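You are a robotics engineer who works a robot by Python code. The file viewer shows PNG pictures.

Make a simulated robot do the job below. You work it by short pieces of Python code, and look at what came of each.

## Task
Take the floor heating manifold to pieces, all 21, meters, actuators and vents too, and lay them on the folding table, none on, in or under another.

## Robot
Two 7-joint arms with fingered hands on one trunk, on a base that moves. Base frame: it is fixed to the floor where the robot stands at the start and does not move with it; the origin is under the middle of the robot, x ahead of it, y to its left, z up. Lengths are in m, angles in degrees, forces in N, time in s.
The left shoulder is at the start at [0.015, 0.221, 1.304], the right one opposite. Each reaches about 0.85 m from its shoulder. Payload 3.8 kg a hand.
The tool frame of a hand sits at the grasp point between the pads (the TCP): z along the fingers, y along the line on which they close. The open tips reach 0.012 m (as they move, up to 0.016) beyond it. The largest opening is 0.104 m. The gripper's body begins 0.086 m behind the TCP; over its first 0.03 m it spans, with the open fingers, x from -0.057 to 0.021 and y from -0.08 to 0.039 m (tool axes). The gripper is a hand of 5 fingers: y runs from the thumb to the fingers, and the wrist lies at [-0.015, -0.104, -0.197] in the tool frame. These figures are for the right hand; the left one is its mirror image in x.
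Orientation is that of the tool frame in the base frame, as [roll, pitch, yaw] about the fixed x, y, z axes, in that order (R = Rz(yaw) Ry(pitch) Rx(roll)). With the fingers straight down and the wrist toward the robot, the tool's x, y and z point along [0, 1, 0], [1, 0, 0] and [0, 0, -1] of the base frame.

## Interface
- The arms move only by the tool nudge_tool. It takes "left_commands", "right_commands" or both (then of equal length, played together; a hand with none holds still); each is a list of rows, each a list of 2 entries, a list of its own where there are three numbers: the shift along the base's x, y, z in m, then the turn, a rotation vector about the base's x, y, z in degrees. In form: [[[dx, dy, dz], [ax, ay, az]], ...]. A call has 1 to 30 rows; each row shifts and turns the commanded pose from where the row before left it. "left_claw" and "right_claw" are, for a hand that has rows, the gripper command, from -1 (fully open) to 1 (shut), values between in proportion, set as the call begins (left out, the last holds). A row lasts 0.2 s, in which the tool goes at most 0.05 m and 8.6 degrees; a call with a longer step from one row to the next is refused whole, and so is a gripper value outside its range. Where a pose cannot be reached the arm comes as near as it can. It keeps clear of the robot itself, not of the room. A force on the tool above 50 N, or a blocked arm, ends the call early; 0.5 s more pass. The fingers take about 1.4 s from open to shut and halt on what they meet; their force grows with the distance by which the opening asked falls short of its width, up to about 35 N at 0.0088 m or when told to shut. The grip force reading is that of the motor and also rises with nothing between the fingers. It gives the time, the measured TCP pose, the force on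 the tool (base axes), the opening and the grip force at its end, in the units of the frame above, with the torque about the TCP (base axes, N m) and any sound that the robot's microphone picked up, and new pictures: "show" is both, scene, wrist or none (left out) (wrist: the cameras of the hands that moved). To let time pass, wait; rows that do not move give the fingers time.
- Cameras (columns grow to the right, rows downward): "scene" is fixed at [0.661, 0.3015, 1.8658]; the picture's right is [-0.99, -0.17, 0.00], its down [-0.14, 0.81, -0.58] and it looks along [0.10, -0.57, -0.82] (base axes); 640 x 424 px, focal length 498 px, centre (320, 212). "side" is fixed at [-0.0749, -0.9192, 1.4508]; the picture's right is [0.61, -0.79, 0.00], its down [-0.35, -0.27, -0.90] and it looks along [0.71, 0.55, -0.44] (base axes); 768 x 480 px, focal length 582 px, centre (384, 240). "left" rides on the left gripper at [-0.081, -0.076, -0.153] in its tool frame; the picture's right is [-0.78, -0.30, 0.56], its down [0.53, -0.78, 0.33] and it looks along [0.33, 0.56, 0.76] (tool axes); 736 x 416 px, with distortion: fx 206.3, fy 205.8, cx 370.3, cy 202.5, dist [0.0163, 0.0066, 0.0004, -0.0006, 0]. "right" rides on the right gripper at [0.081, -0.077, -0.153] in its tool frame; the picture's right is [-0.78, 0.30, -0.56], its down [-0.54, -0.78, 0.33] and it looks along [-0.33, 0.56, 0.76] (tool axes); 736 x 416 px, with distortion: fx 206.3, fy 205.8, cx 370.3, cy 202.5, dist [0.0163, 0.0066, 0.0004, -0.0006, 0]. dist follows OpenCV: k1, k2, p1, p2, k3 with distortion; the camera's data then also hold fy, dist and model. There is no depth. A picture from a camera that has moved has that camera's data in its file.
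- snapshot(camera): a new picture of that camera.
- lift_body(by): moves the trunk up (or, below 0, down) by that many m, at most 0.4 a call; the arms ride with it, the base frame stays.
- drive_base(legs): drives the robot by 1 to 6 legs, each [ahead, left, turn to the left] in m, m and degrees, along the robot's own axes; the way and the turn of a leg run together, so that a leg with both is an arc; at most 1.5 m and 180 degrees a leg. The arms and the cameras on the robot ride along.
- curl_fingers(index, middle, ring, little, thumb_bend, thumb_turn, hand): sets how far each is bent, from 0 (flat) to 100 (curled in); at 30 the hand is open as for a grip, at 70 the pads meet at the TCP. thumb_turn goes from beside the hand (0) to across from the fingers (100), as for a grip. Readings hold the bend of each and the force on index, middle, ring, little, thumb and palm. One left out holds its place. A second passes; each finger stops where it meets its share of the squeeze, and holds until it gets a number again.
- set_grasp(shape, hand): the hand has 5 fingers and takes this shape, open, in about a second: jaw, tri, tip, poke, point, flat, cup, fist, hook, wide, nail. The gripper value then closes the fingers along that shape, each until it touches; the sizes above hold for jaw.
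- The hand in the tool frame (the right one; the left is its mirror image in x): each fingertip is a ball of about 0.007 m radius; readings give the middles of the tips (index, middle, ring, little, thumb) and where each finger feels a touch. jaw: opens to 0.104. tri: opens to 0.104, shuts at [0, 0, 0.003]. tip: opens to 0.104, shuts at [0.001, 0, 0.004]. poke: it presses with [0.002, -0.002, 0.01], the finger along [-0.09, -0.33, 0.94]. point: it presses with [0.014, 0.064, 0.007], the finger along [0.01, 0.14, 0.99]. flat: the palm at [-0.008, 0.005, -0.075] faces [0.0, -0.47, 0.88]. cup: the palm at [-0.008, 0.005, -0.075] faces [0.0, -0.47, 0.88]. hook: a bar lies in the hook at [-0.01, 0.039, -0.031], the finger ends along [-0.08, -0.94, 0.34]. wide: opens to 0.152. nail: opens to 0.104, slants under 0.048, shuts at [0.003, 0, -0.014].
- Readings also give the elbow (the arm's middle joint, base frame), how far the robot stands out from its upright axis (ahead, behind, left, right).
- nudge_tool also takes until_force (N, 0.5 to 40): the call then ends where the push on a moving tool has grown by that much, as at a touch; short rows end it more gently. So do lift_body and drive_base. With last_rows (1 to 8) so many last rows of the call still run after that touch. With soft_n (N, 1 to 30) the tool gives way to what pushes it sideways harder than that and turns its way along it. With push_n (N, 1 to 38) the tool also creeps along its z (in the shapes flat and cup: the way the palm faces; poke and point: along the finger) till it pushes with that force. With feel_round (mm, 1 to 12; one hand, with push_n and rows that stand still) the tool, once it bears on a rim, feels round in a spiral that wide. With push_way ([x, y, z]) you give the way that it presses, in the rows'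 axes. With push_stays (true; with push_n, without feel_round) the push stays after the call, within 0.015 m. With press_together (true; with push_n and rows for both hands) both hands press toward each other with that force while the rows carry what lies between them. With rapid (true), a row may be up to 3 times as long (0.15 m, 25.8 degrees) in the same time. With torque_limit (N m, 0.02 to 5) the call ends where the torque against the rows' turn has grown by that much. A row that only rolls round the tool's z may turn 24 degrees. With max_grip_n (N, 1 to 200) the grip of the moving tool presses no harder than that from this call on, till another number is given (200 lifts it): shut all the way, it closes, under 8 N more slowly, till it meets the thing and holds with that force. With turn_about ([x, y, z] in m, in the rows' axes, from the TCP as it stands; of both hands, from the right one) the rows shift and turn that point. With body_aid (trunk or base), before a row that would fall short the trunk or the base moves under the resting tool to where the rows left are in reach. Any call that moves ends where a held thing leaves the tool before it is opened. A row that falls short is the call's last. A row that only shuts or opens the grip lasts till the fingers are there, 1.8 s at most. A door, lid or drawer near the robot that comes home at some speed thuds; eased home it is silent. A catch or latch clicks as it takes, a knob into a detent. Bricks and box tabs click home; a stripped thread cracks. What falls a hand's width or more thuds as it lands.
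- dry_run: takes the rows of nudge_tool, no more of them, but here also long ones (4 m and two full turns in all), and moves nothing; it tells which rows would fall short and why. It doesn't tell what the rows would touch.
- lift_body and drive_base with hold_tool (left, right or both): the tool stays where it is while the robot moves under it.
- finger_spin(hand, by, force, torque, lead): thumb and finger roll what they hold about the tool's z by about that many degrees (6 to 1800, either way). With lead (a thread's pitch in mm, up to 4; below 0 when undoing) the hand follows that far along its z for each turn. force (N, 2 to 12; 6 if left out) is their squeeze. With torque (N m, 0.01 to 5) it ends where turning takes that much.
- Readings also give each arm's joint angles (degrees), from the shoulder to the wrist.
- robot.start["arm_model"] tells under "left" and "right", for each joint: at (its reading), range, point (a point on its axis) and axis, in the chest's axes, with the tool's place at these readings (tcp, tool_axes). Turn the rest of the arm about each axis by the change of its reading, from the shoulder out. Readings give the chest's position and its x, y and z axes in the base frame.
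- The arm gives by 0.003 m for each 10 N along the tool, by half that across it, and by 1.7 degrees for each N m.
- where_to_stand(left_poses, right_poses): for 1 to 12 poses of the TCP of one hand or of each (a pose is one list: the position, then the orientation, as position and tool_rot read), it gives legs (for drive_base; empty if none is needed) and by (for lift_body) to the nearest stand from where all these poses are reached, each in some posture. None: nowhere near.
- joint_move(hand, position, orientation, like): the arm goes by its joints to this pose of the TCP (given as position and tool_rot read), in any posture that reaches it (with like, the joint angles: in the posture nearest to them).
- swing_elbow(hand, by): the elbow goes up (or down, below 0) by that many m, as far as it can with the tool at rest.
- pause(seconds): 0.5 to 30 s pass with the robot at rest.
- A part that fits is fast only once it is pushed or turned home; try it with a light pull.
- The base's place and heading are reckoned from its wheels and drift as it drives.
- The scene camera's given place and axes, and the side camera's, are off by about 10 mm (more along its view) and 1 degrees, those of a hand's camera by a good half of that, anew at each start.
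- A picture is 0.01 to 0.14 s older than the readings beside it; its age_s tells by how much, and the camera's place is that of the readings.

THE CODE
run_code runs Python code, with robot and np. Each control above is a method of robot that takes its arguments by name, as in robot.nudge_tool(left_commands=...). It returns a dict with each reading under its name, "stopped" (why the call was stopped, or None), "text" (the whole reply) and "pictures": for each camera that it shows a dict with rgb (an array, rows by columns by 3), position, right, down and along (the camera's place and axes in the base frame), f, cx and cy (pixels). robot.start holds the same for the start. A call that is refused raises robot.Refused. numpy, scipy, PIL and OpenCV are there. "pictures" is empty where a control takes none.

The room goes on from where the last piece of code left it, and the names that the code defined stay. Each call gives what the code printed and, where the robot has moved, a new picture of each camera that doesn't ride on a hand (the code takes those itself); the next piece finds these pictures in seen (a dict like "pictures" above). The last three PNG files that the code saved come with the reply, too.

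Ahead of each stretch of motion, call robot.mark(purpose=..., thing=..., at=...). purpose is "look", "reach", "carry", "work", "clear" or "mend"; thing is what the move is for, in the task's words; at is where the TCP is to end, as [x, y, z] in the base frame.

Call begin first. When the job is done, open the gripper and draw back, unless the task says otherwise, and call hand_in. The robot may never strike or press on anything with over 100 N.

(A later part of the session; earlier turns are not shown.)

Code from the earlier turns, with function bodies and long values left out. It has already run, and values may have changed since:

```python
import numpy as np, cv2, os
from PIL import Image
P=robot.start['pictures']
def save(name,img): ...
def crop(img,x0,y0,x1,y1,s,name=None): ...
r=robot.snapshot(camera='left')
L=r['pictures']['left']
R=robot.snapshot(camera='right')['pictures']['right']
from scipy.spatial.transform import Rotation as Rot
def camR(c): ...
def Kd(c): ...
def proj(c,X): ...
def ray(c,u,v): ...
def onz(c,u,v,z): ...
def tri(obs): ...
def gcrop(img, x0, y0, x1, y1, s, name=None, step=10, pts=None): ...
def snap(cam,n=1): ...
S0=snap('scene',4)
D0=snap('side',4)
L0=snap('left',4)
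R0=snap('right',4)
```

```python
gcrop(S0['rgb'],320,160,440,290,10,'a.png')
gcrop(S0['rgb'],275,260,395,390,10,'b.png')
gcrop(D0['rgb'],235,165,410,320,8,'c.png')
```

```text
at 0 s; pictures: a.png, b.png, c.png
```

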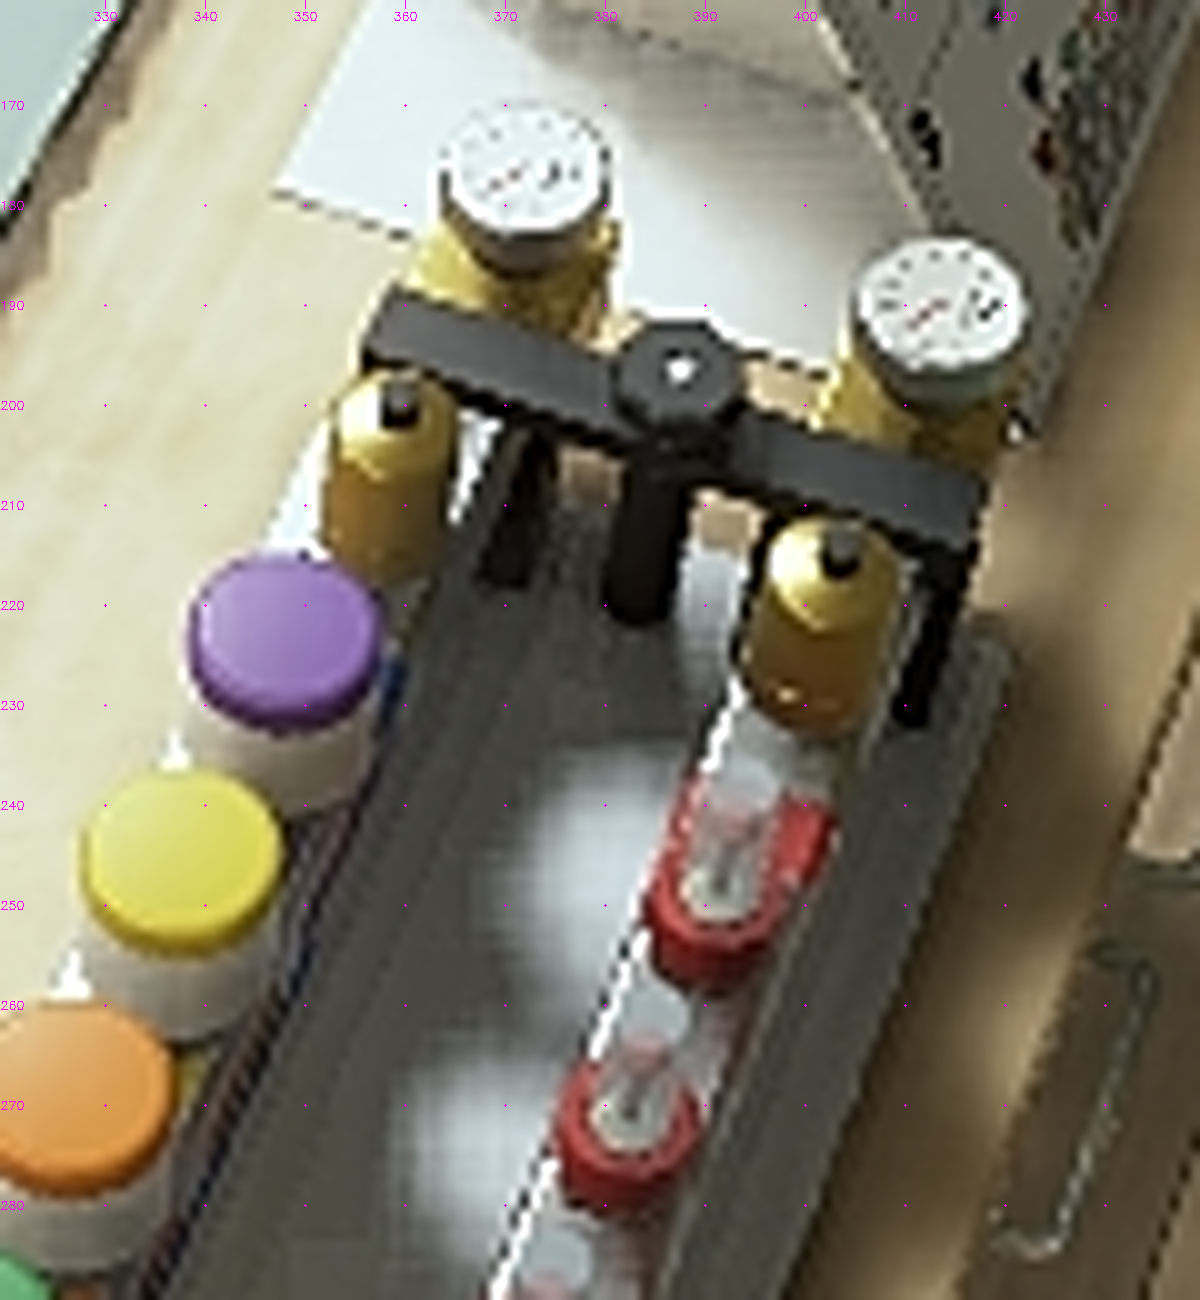

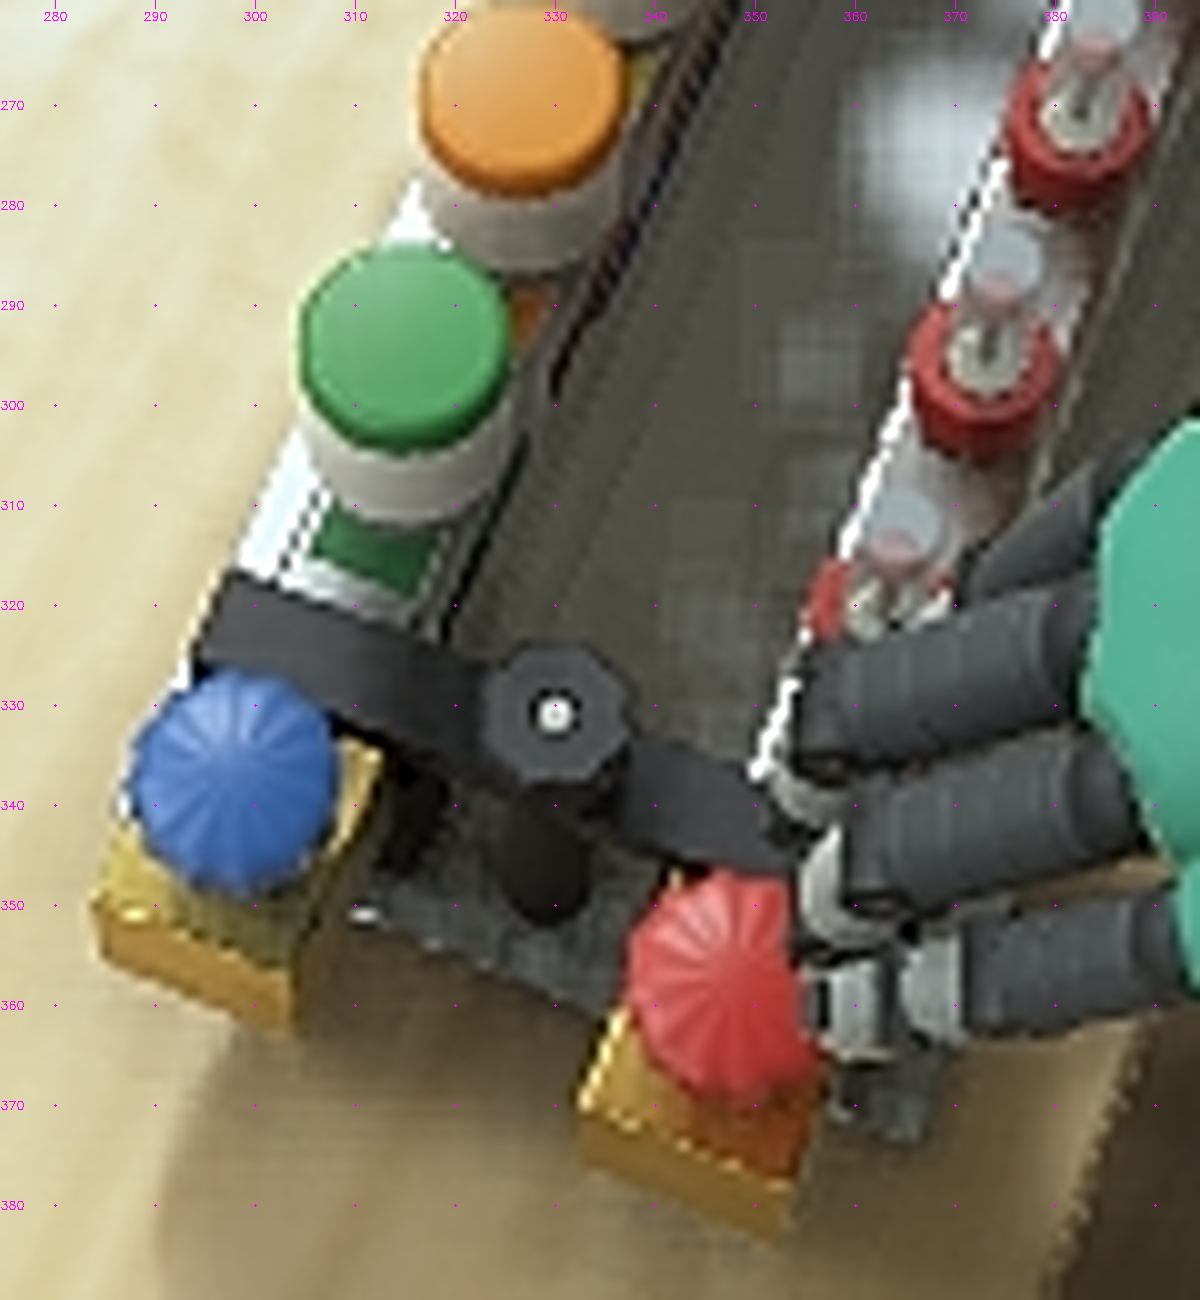

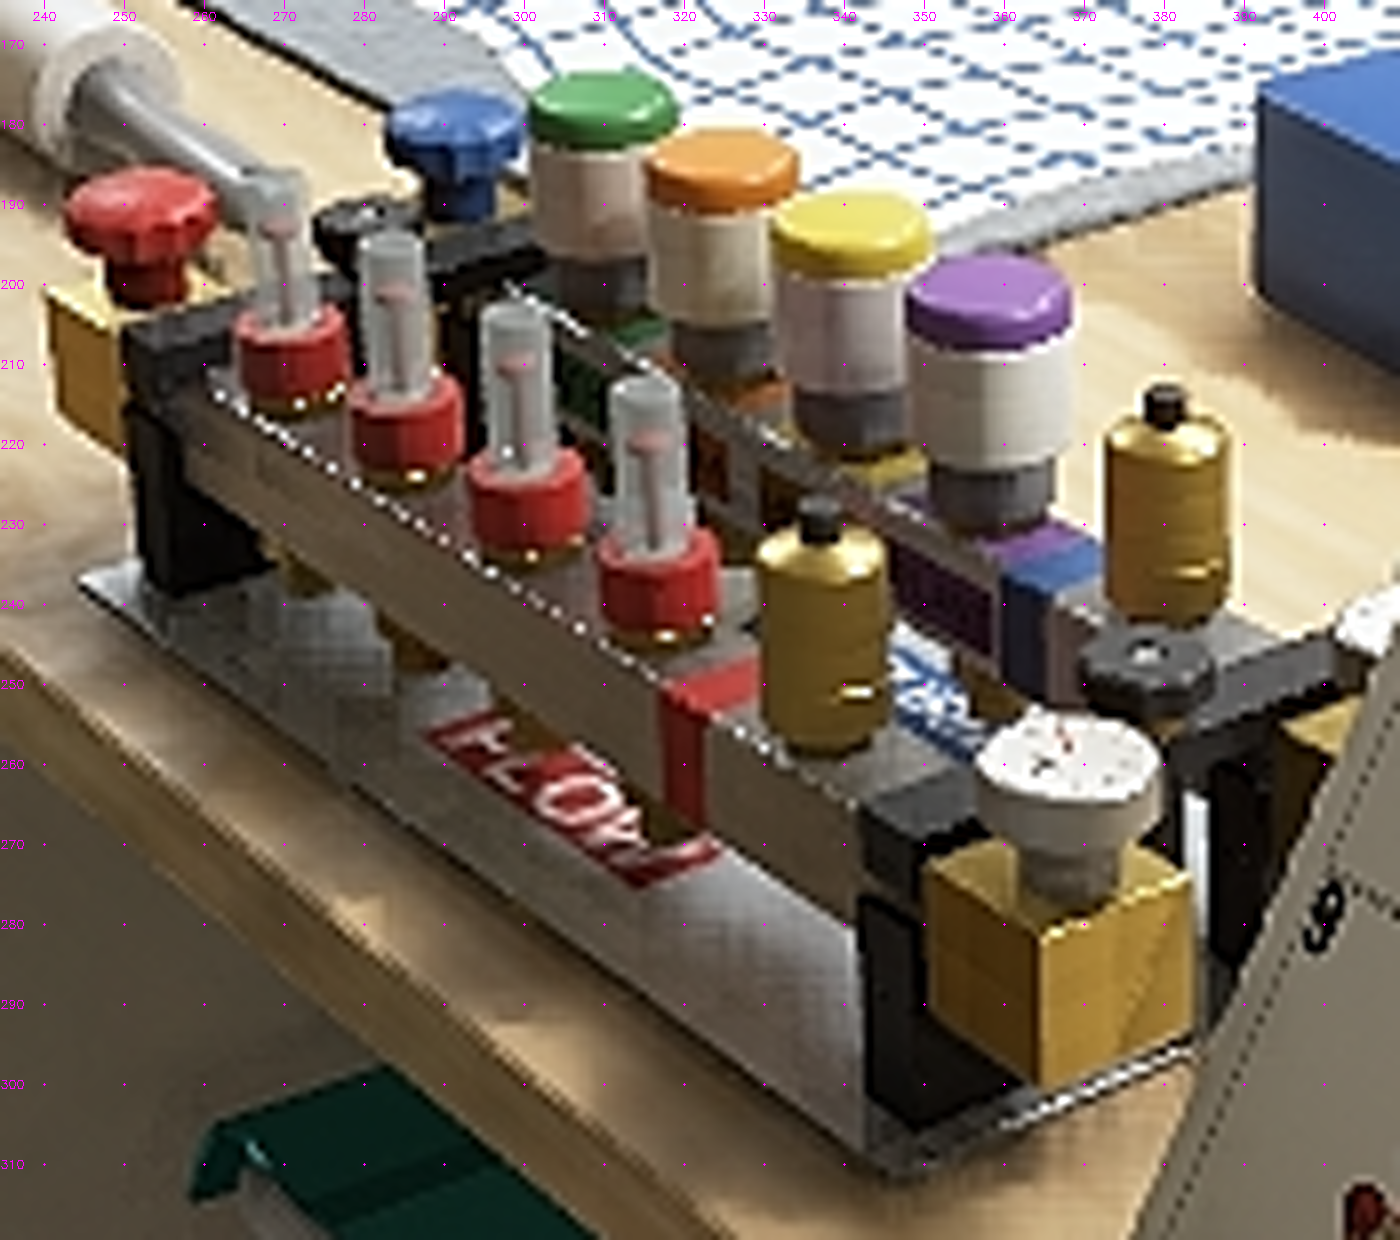

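```python
OBS={
'S0':dict(Tr=(372.0,176.3),Tf=(413.5,189.8),nR=(387.6,196.6),nL=(330,331),vr=(359.5,198.5),vf=(403.6,214),ap=(348.2,222.5),ay=(337.8,244.8),ao=(326.7,268.3),ag=(315,293.2),wb=(298,336.3),wr=(347.7,356.7),m4=(394,238.3),m3=(385,261),m2=(375,285.5),m1=(364.8,312),c4=(391.3,248),c3=(382.5,270.5),c2=(373.3,294.7),pNL=(366.5,373.5)),
'D0':dict(ag=(310,177),ao=(325,184.5),ay=(341,192.3),ap=(358.3,200.5),vr=(380,213.5),vf=(337,227.5),nR=(378.2,245.8),nL=(280.5,191),Tf=(368,258.7),wr=(252,188.5),wb=(291.5,178.8),m1=(268.5,186.8),m2=(283.3,194.8),m3=(299,203.7),m4=(315.2,213),pNL=(244.3,237),pNR=(346.5,311)),
'L0':dict(ag=(451,143.3),ao=(488,126.3),ay=(531.7,104.5),ap=(587,76.5),nL=(439,186),wb=(414,171.5),wr=(426,215.5),m1=(470.3,192.8),m2=(515.2,176.3),m3=(571,156.5),m4=(644.5,132),c2=(515.7,188.5),c3=(565.3,172),c4=(627.5,152.5),vr=(673.5,38),pNL=(456,244)),
'R0':dict(ag=(245,54.5),ao=(266,77.5),ay=(286.3,98.3),ap=(304.8,118),nL=(206,55.3),nR=(324.2,173.2),Tr=(345.7,172.3),Tf=(323.7,194.2),vr=(325,141.5),vf=(298,161.5),wr=(163,39.5),wb=(213,34),m1=(201,64),m2=(227,89),m3=(251,113),m4=(273.5,136),pNL=(160,91),pNR=(295.5,211))}
CAMS=dict(S0=S0,D0=D0,L0=L0,R0=R0)
names=sorted({n for o in OBS.values() for n in o})
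for n in names:
    X,e=tri([(CAMS[k],o[n]) for k,o in OBS.items() if n in o]); print(n,X.round(4),[list(x) for x in e])
# fingertips
def tipsW(r,h):
    Rm=Rot.from_euler('xyz',r[h+'_tool_rot'],degrees=True).as_matrix()
    return np.array(r[h+'_position'])+np.array(r[h+'_fingertips'])@Rm.T
st=robot.start
tl,tr=tipsW(st,'left'),tipsW(st,'right')
gcrop(S0['rgb'],480,50,600,130,10,'a.png',pts=proj(S0,tr))
gcrop(D0['rgb'],200,70,360,160,8,'b.png',pts=np.vstack([proj(D0,tr),proj(D0,tl)]))
im1=gcrop(L0['rgb'],300,150,420,335,5,pts=proj(L0,tl)); im2=gcrop(R0['rgb'],320,150,440,335,5,pts=proj(R0,tr))
save('c.png',np.hstack([im1,im2]))
print(proj(S0,tl),proj(S0,tr),proj(D0,tl),proj(D0,tr),proj(L0,tl),proj(R0,tr))
```

```text
Tf [ 0.5748 -0.3828  1.0045] [[np.float64(-2.1), np.float64(1.8)], [np.float64(-2.3), np.float64(-2.5)], [np.float64(2.2), np.float64(2.9)]]
Tr [ 0.6618 -0.3976  1.0155] [[np.float64(0.7), np.float64(1.8)], [np.float64(1.7), np.float64(-0.4)]]
ag [ 0.7398 -0.0951  1.0325] [[np.float64(-1.4), np.float64(0.1)], [np.float64(-1.6), np.float64(-1.5)], [np.float64(0.3), np.float64(-0.2)], [np.float64(1.1), np.float64(2.7)]]
ao [ 0.7269 -0.1487  1.0318] [[np.float64(-1.5), np.float64(0.8)], [np.float64(-1.9), np.float64(-1.3)], [np.float64(0.9), np.float64(-0.6)], [np.float64(1.4), np.float64(2.2)]]
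ap [ 0.7022 -0.2564  1.0328] [[np.float64(-2.2), np.float64(1.5)], [np.float64(-2.2), np.float64(-1.7)], [np.float64(3.3), np.float64(-0.0)], [np.float64(1.9), np.float64(1.8)]]
ay [ 0.7147 -0.2025  1.0322] [[np.float64(-1.9), np.float64(1.1)], [np.float64(-1.9), np.float64(-1.6)], [np.float64(2.1), np.float64(-0.6)], [np.float64(1.3), np.float64(2.1)]]
c2 [ 0.6311 -0.1222  1.01  ] [[np.float64(-0.1), np.float64(-0.2)], [np.float64(-0.1), np.float64(0.3)]]
c3 [ 0.6187 -0.1722  1.0155] [[np.float64(0.1), np.float64(0.3)], [np.float64(0.3), np.float64(-0.5)]]
c4 [ 0.6063 -0.2215  1.0188] [[np.float64(0.1), np.float64(1.1)], [np.float64(2.3), np.float64(-1.9)]]
m1 [ 0.6468 -0.0734  1.0345] [[np.float64(-2.1), np.float64(-0.3)], [np.float64(-0.8), np.float64(-1.7)], [np.float64(0.9), np.float64(0.6)], [np.float64(-0.1), np.float64(2.4)]]
m2 [ 0.6347 -0.127   1.0351] [[np.float64(-2.3), np.float64(0.3)], [np.float64(-1.3), np.float64(-2.1)], [np.float64(1.8), np.float64(0.7)], [np.float64(0.8), np.float64(2.7)]]
m3 [ 0.6222 -0.1807  1.0346] [[np.float64(-2.8), np.float64(0.8)], [np.float64(-1.8), np.float64(-2.3)], [np.float64(3.4), np.float64(0.9)], [np.float64(1.4), np.float64(2.6)]]
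m4 [ 0.6093 -0.2343  1.0336] [[np.float64(-2.7), np.float64(1.2)], [np.float64(-1.8), np.float64(-1.9)], [np.float64(5.5), np.float64(0.5)], [np.float64(1.5), np.float64(2.0)]]
nL [ 0.7034 -0.0423  0.9992] [[np.float64(-1.6), np.float64(-0.5)], [np.float64(-1.3), np.float64(-1.1)], [np.float64(0.2), np.float64(0.1)], [np.float64(0.5), np.float64(2.1)]]
nR [ 0.6284 -0.3607  0.9988] [[np.float64(-2.0), np.float64(1.4)], [np.float64(-2.8), np.float64(-1.9)], [np.float64(2.2), np.float64(2.5)]]
pNL [ 0.6264 -0.005   0.9114] [[np.float64(-1.9), np.float64(-0.6)], [np.float64(-0.7), np.float64(-1.8)], [np.float64(-0.5), np.float64(0.9)], [np.float64(1.0), np.float64(3.1)]]
pNR [ 0.5572 -0.3519  0.8946] [[np.float64(-0.2), np.float64(0.1)], [np.float64(0.2), np.float64(-0.1)]]
vf [ 0.5931 -0.2994  1.0295] [[np.float64(-1.9), np.float64(1.0)], [np.float64(-2.5), np.float64(-2.0)], [np.float64(1.9), np.float64(2.7)]]
vr [ 0.687  -0.3206  1.0281] [[np.float64(-2.2), np.float64(2.5)], [np.float64(-2.0), np.float64(-1.6)], [np.float64(6.7), np.float64(-1.9)], [np.float64(2.2), np.float64(1.5)]]
wb [ 0.7573 -0.02    1.0051] [[np.float64(-1.1), np.float64(-0.1)], [np.float64(-1.5), np.float64(-0.8)], [np.float64(-0.1), np.float64(-0.9)], [np.float64(0.7), np.float64(2.3)]]
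wr [0.6652 0.0013 1.0063] [[np.float64(-1.5), np.float64(-0.8)], [np.float64(-0.9), np.float64(-1.1)], [np.float64(-0.2), np.float64(0.4)], [np.float64(0.3), np.float64(2.3)]]
[[357.48665401 331.69371298]
 [354.78186315 343.0558362 ]
 [353.25900272 353.17969914]
 [354.30223389 359.66208881]
 [439.3374405  347.65224226]] [[492.05868036 111.7755942 ]
 [491.16018557 105.02928433]
 [491.72471468  96.37121014]
 [495.70776173  83.38130704]
 [560.63543441 116.51643645]] [[231.13855338 108.24249876]
 [226.42760841 107.73771652]
 [220.72740098 103.69314955]
 [213.79450813  93.7829771 ]
 [178.33286863 118.86474782]] [[315.85910691 120.43628235]
 [325.96597627 122.25104865]
 [336.17099657 121.52034952]
 [342.72847026 109.32150792]
 [250.52788134 140.70378396]] [[358.88706685 190.33437951]
 [347.71012985 198.37981156]
 [332.84578995 204.82848305]
 [310.80429474 208.71461714]
 [394.64569689 312.42151786]] [[380.27670076 192.05628742]
 [392.42870379 199.83942888]
 [406.90656491 207.78902618]
 [427.89554713 211.06730694]
 [345.80337634 312.47707234]]
at 0 s; pictures: a.png, b.png, c.png
```

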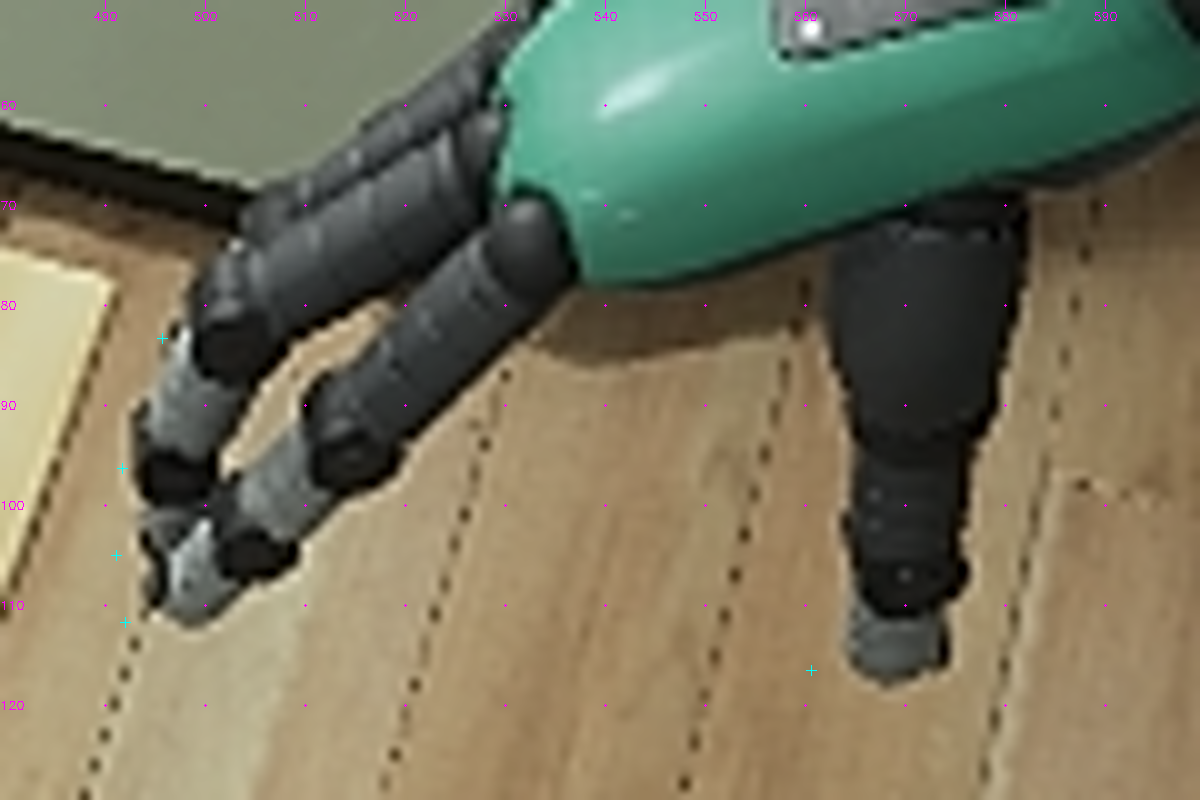

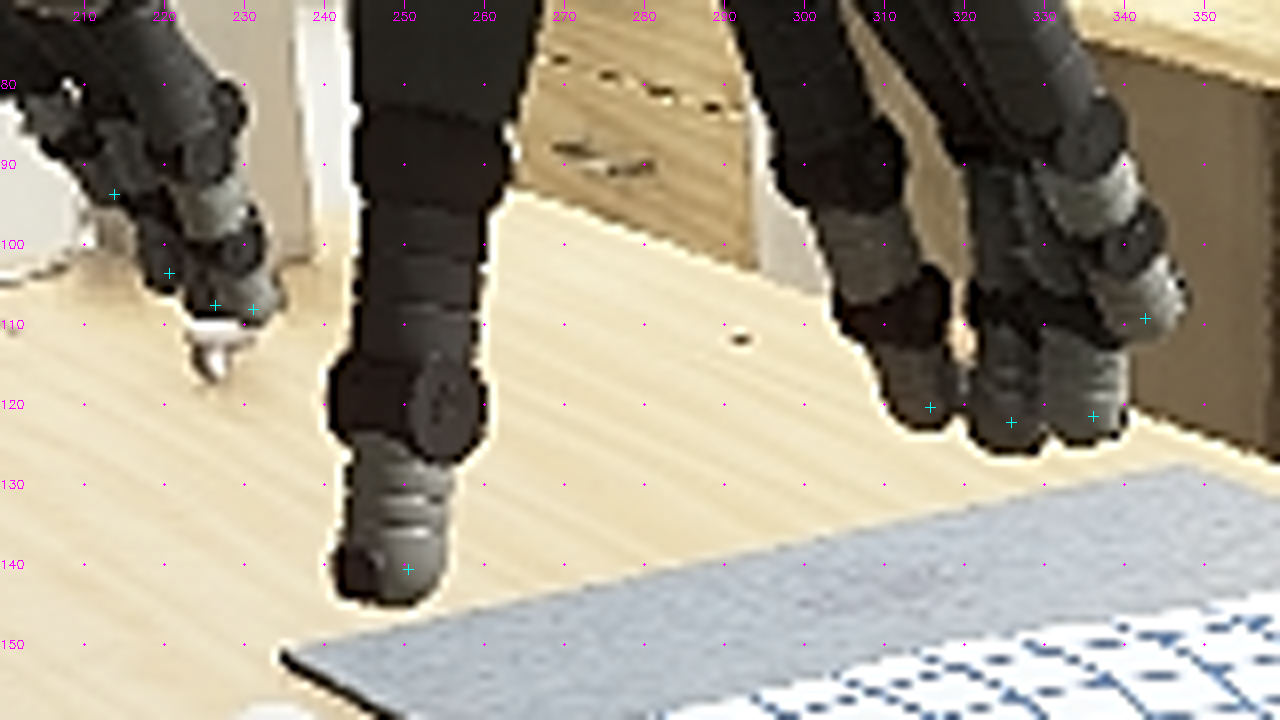

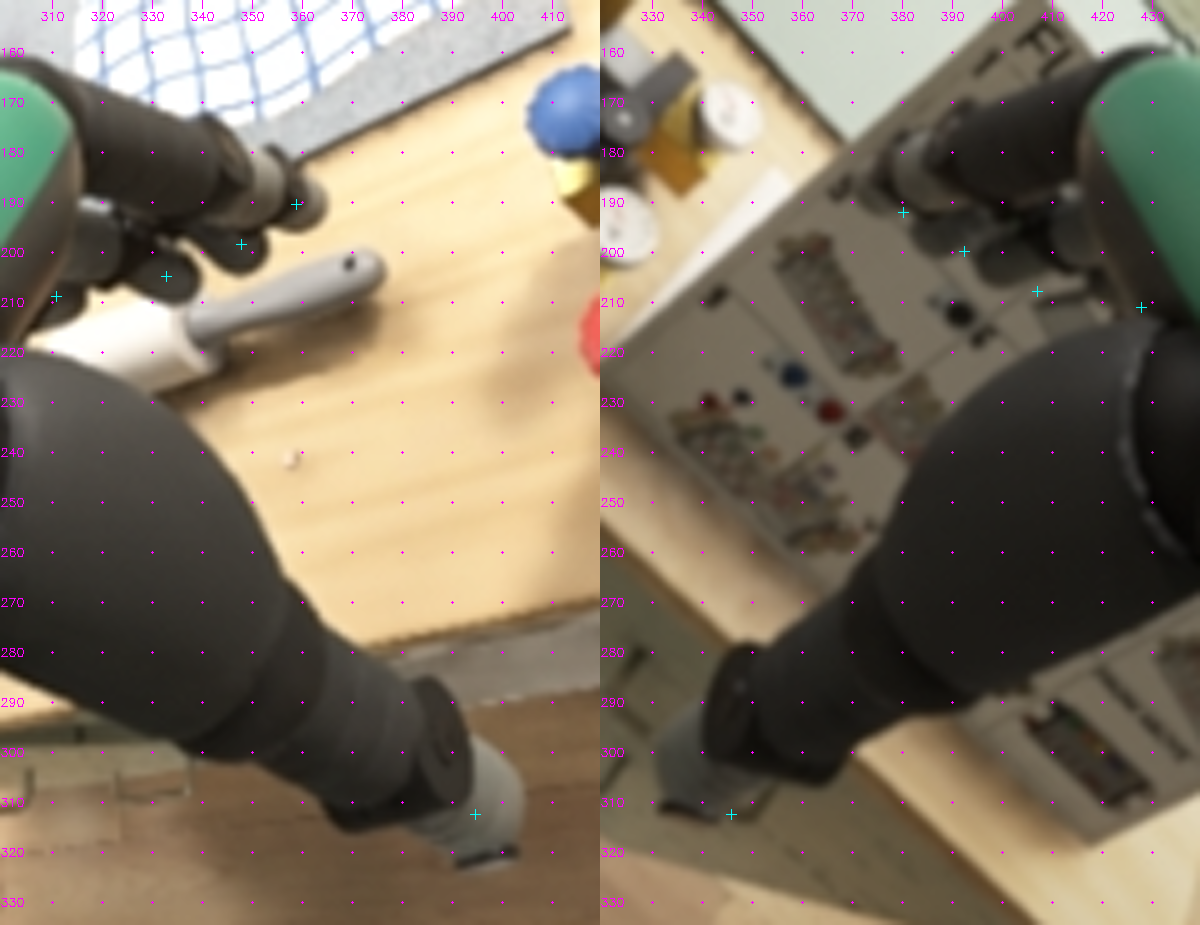

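```python
gcrop(S0['rgb'],60,140,310,350,5,'a.png')
gcrop(S0['rgb'],200,0,500,200,5,'b.png')
im1=gcrop(L0['rgb'],280,0,560,200,5)
im2=gcrop(R0['rgb'],240,20,520,260,5)
save('c.png',np.vstack([im1,im2]))
```

```text
at 0 s; pictures: a.png, b.png
```

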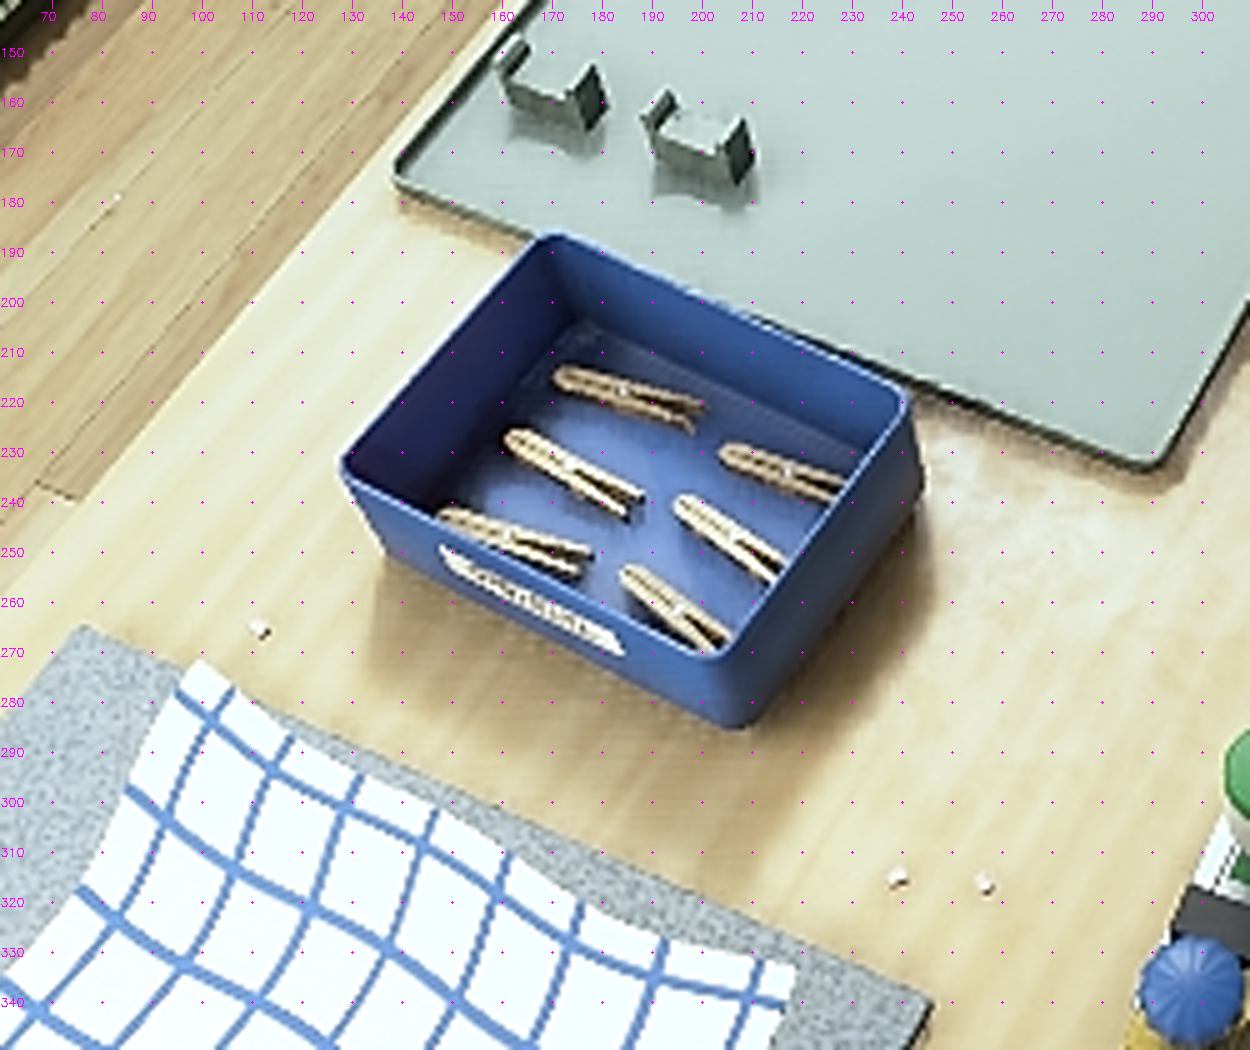

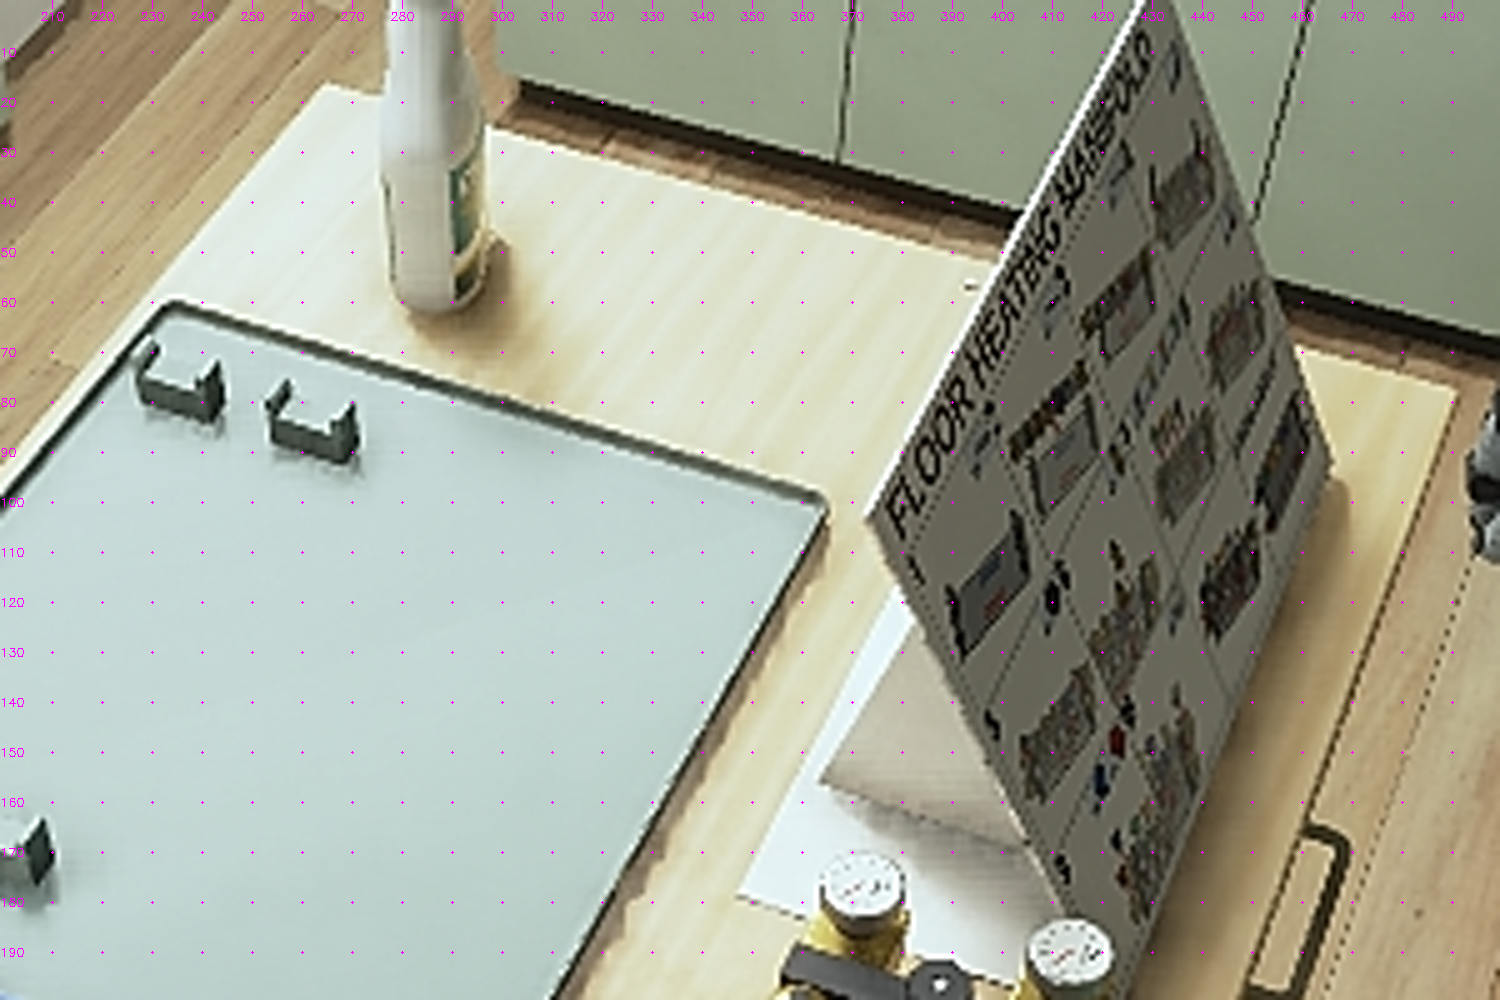

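```python
gcrop(L0['rgb'],280,0,560,200,5,'a.png')
gcrop(R0['rgb'],240,20,480,370,4,'b.png')
gcrop(D0['rgb'],220,110,520,340,5,'c.png')
```

```text
at 0 s; pictures: a.png, b.png, c.png
```

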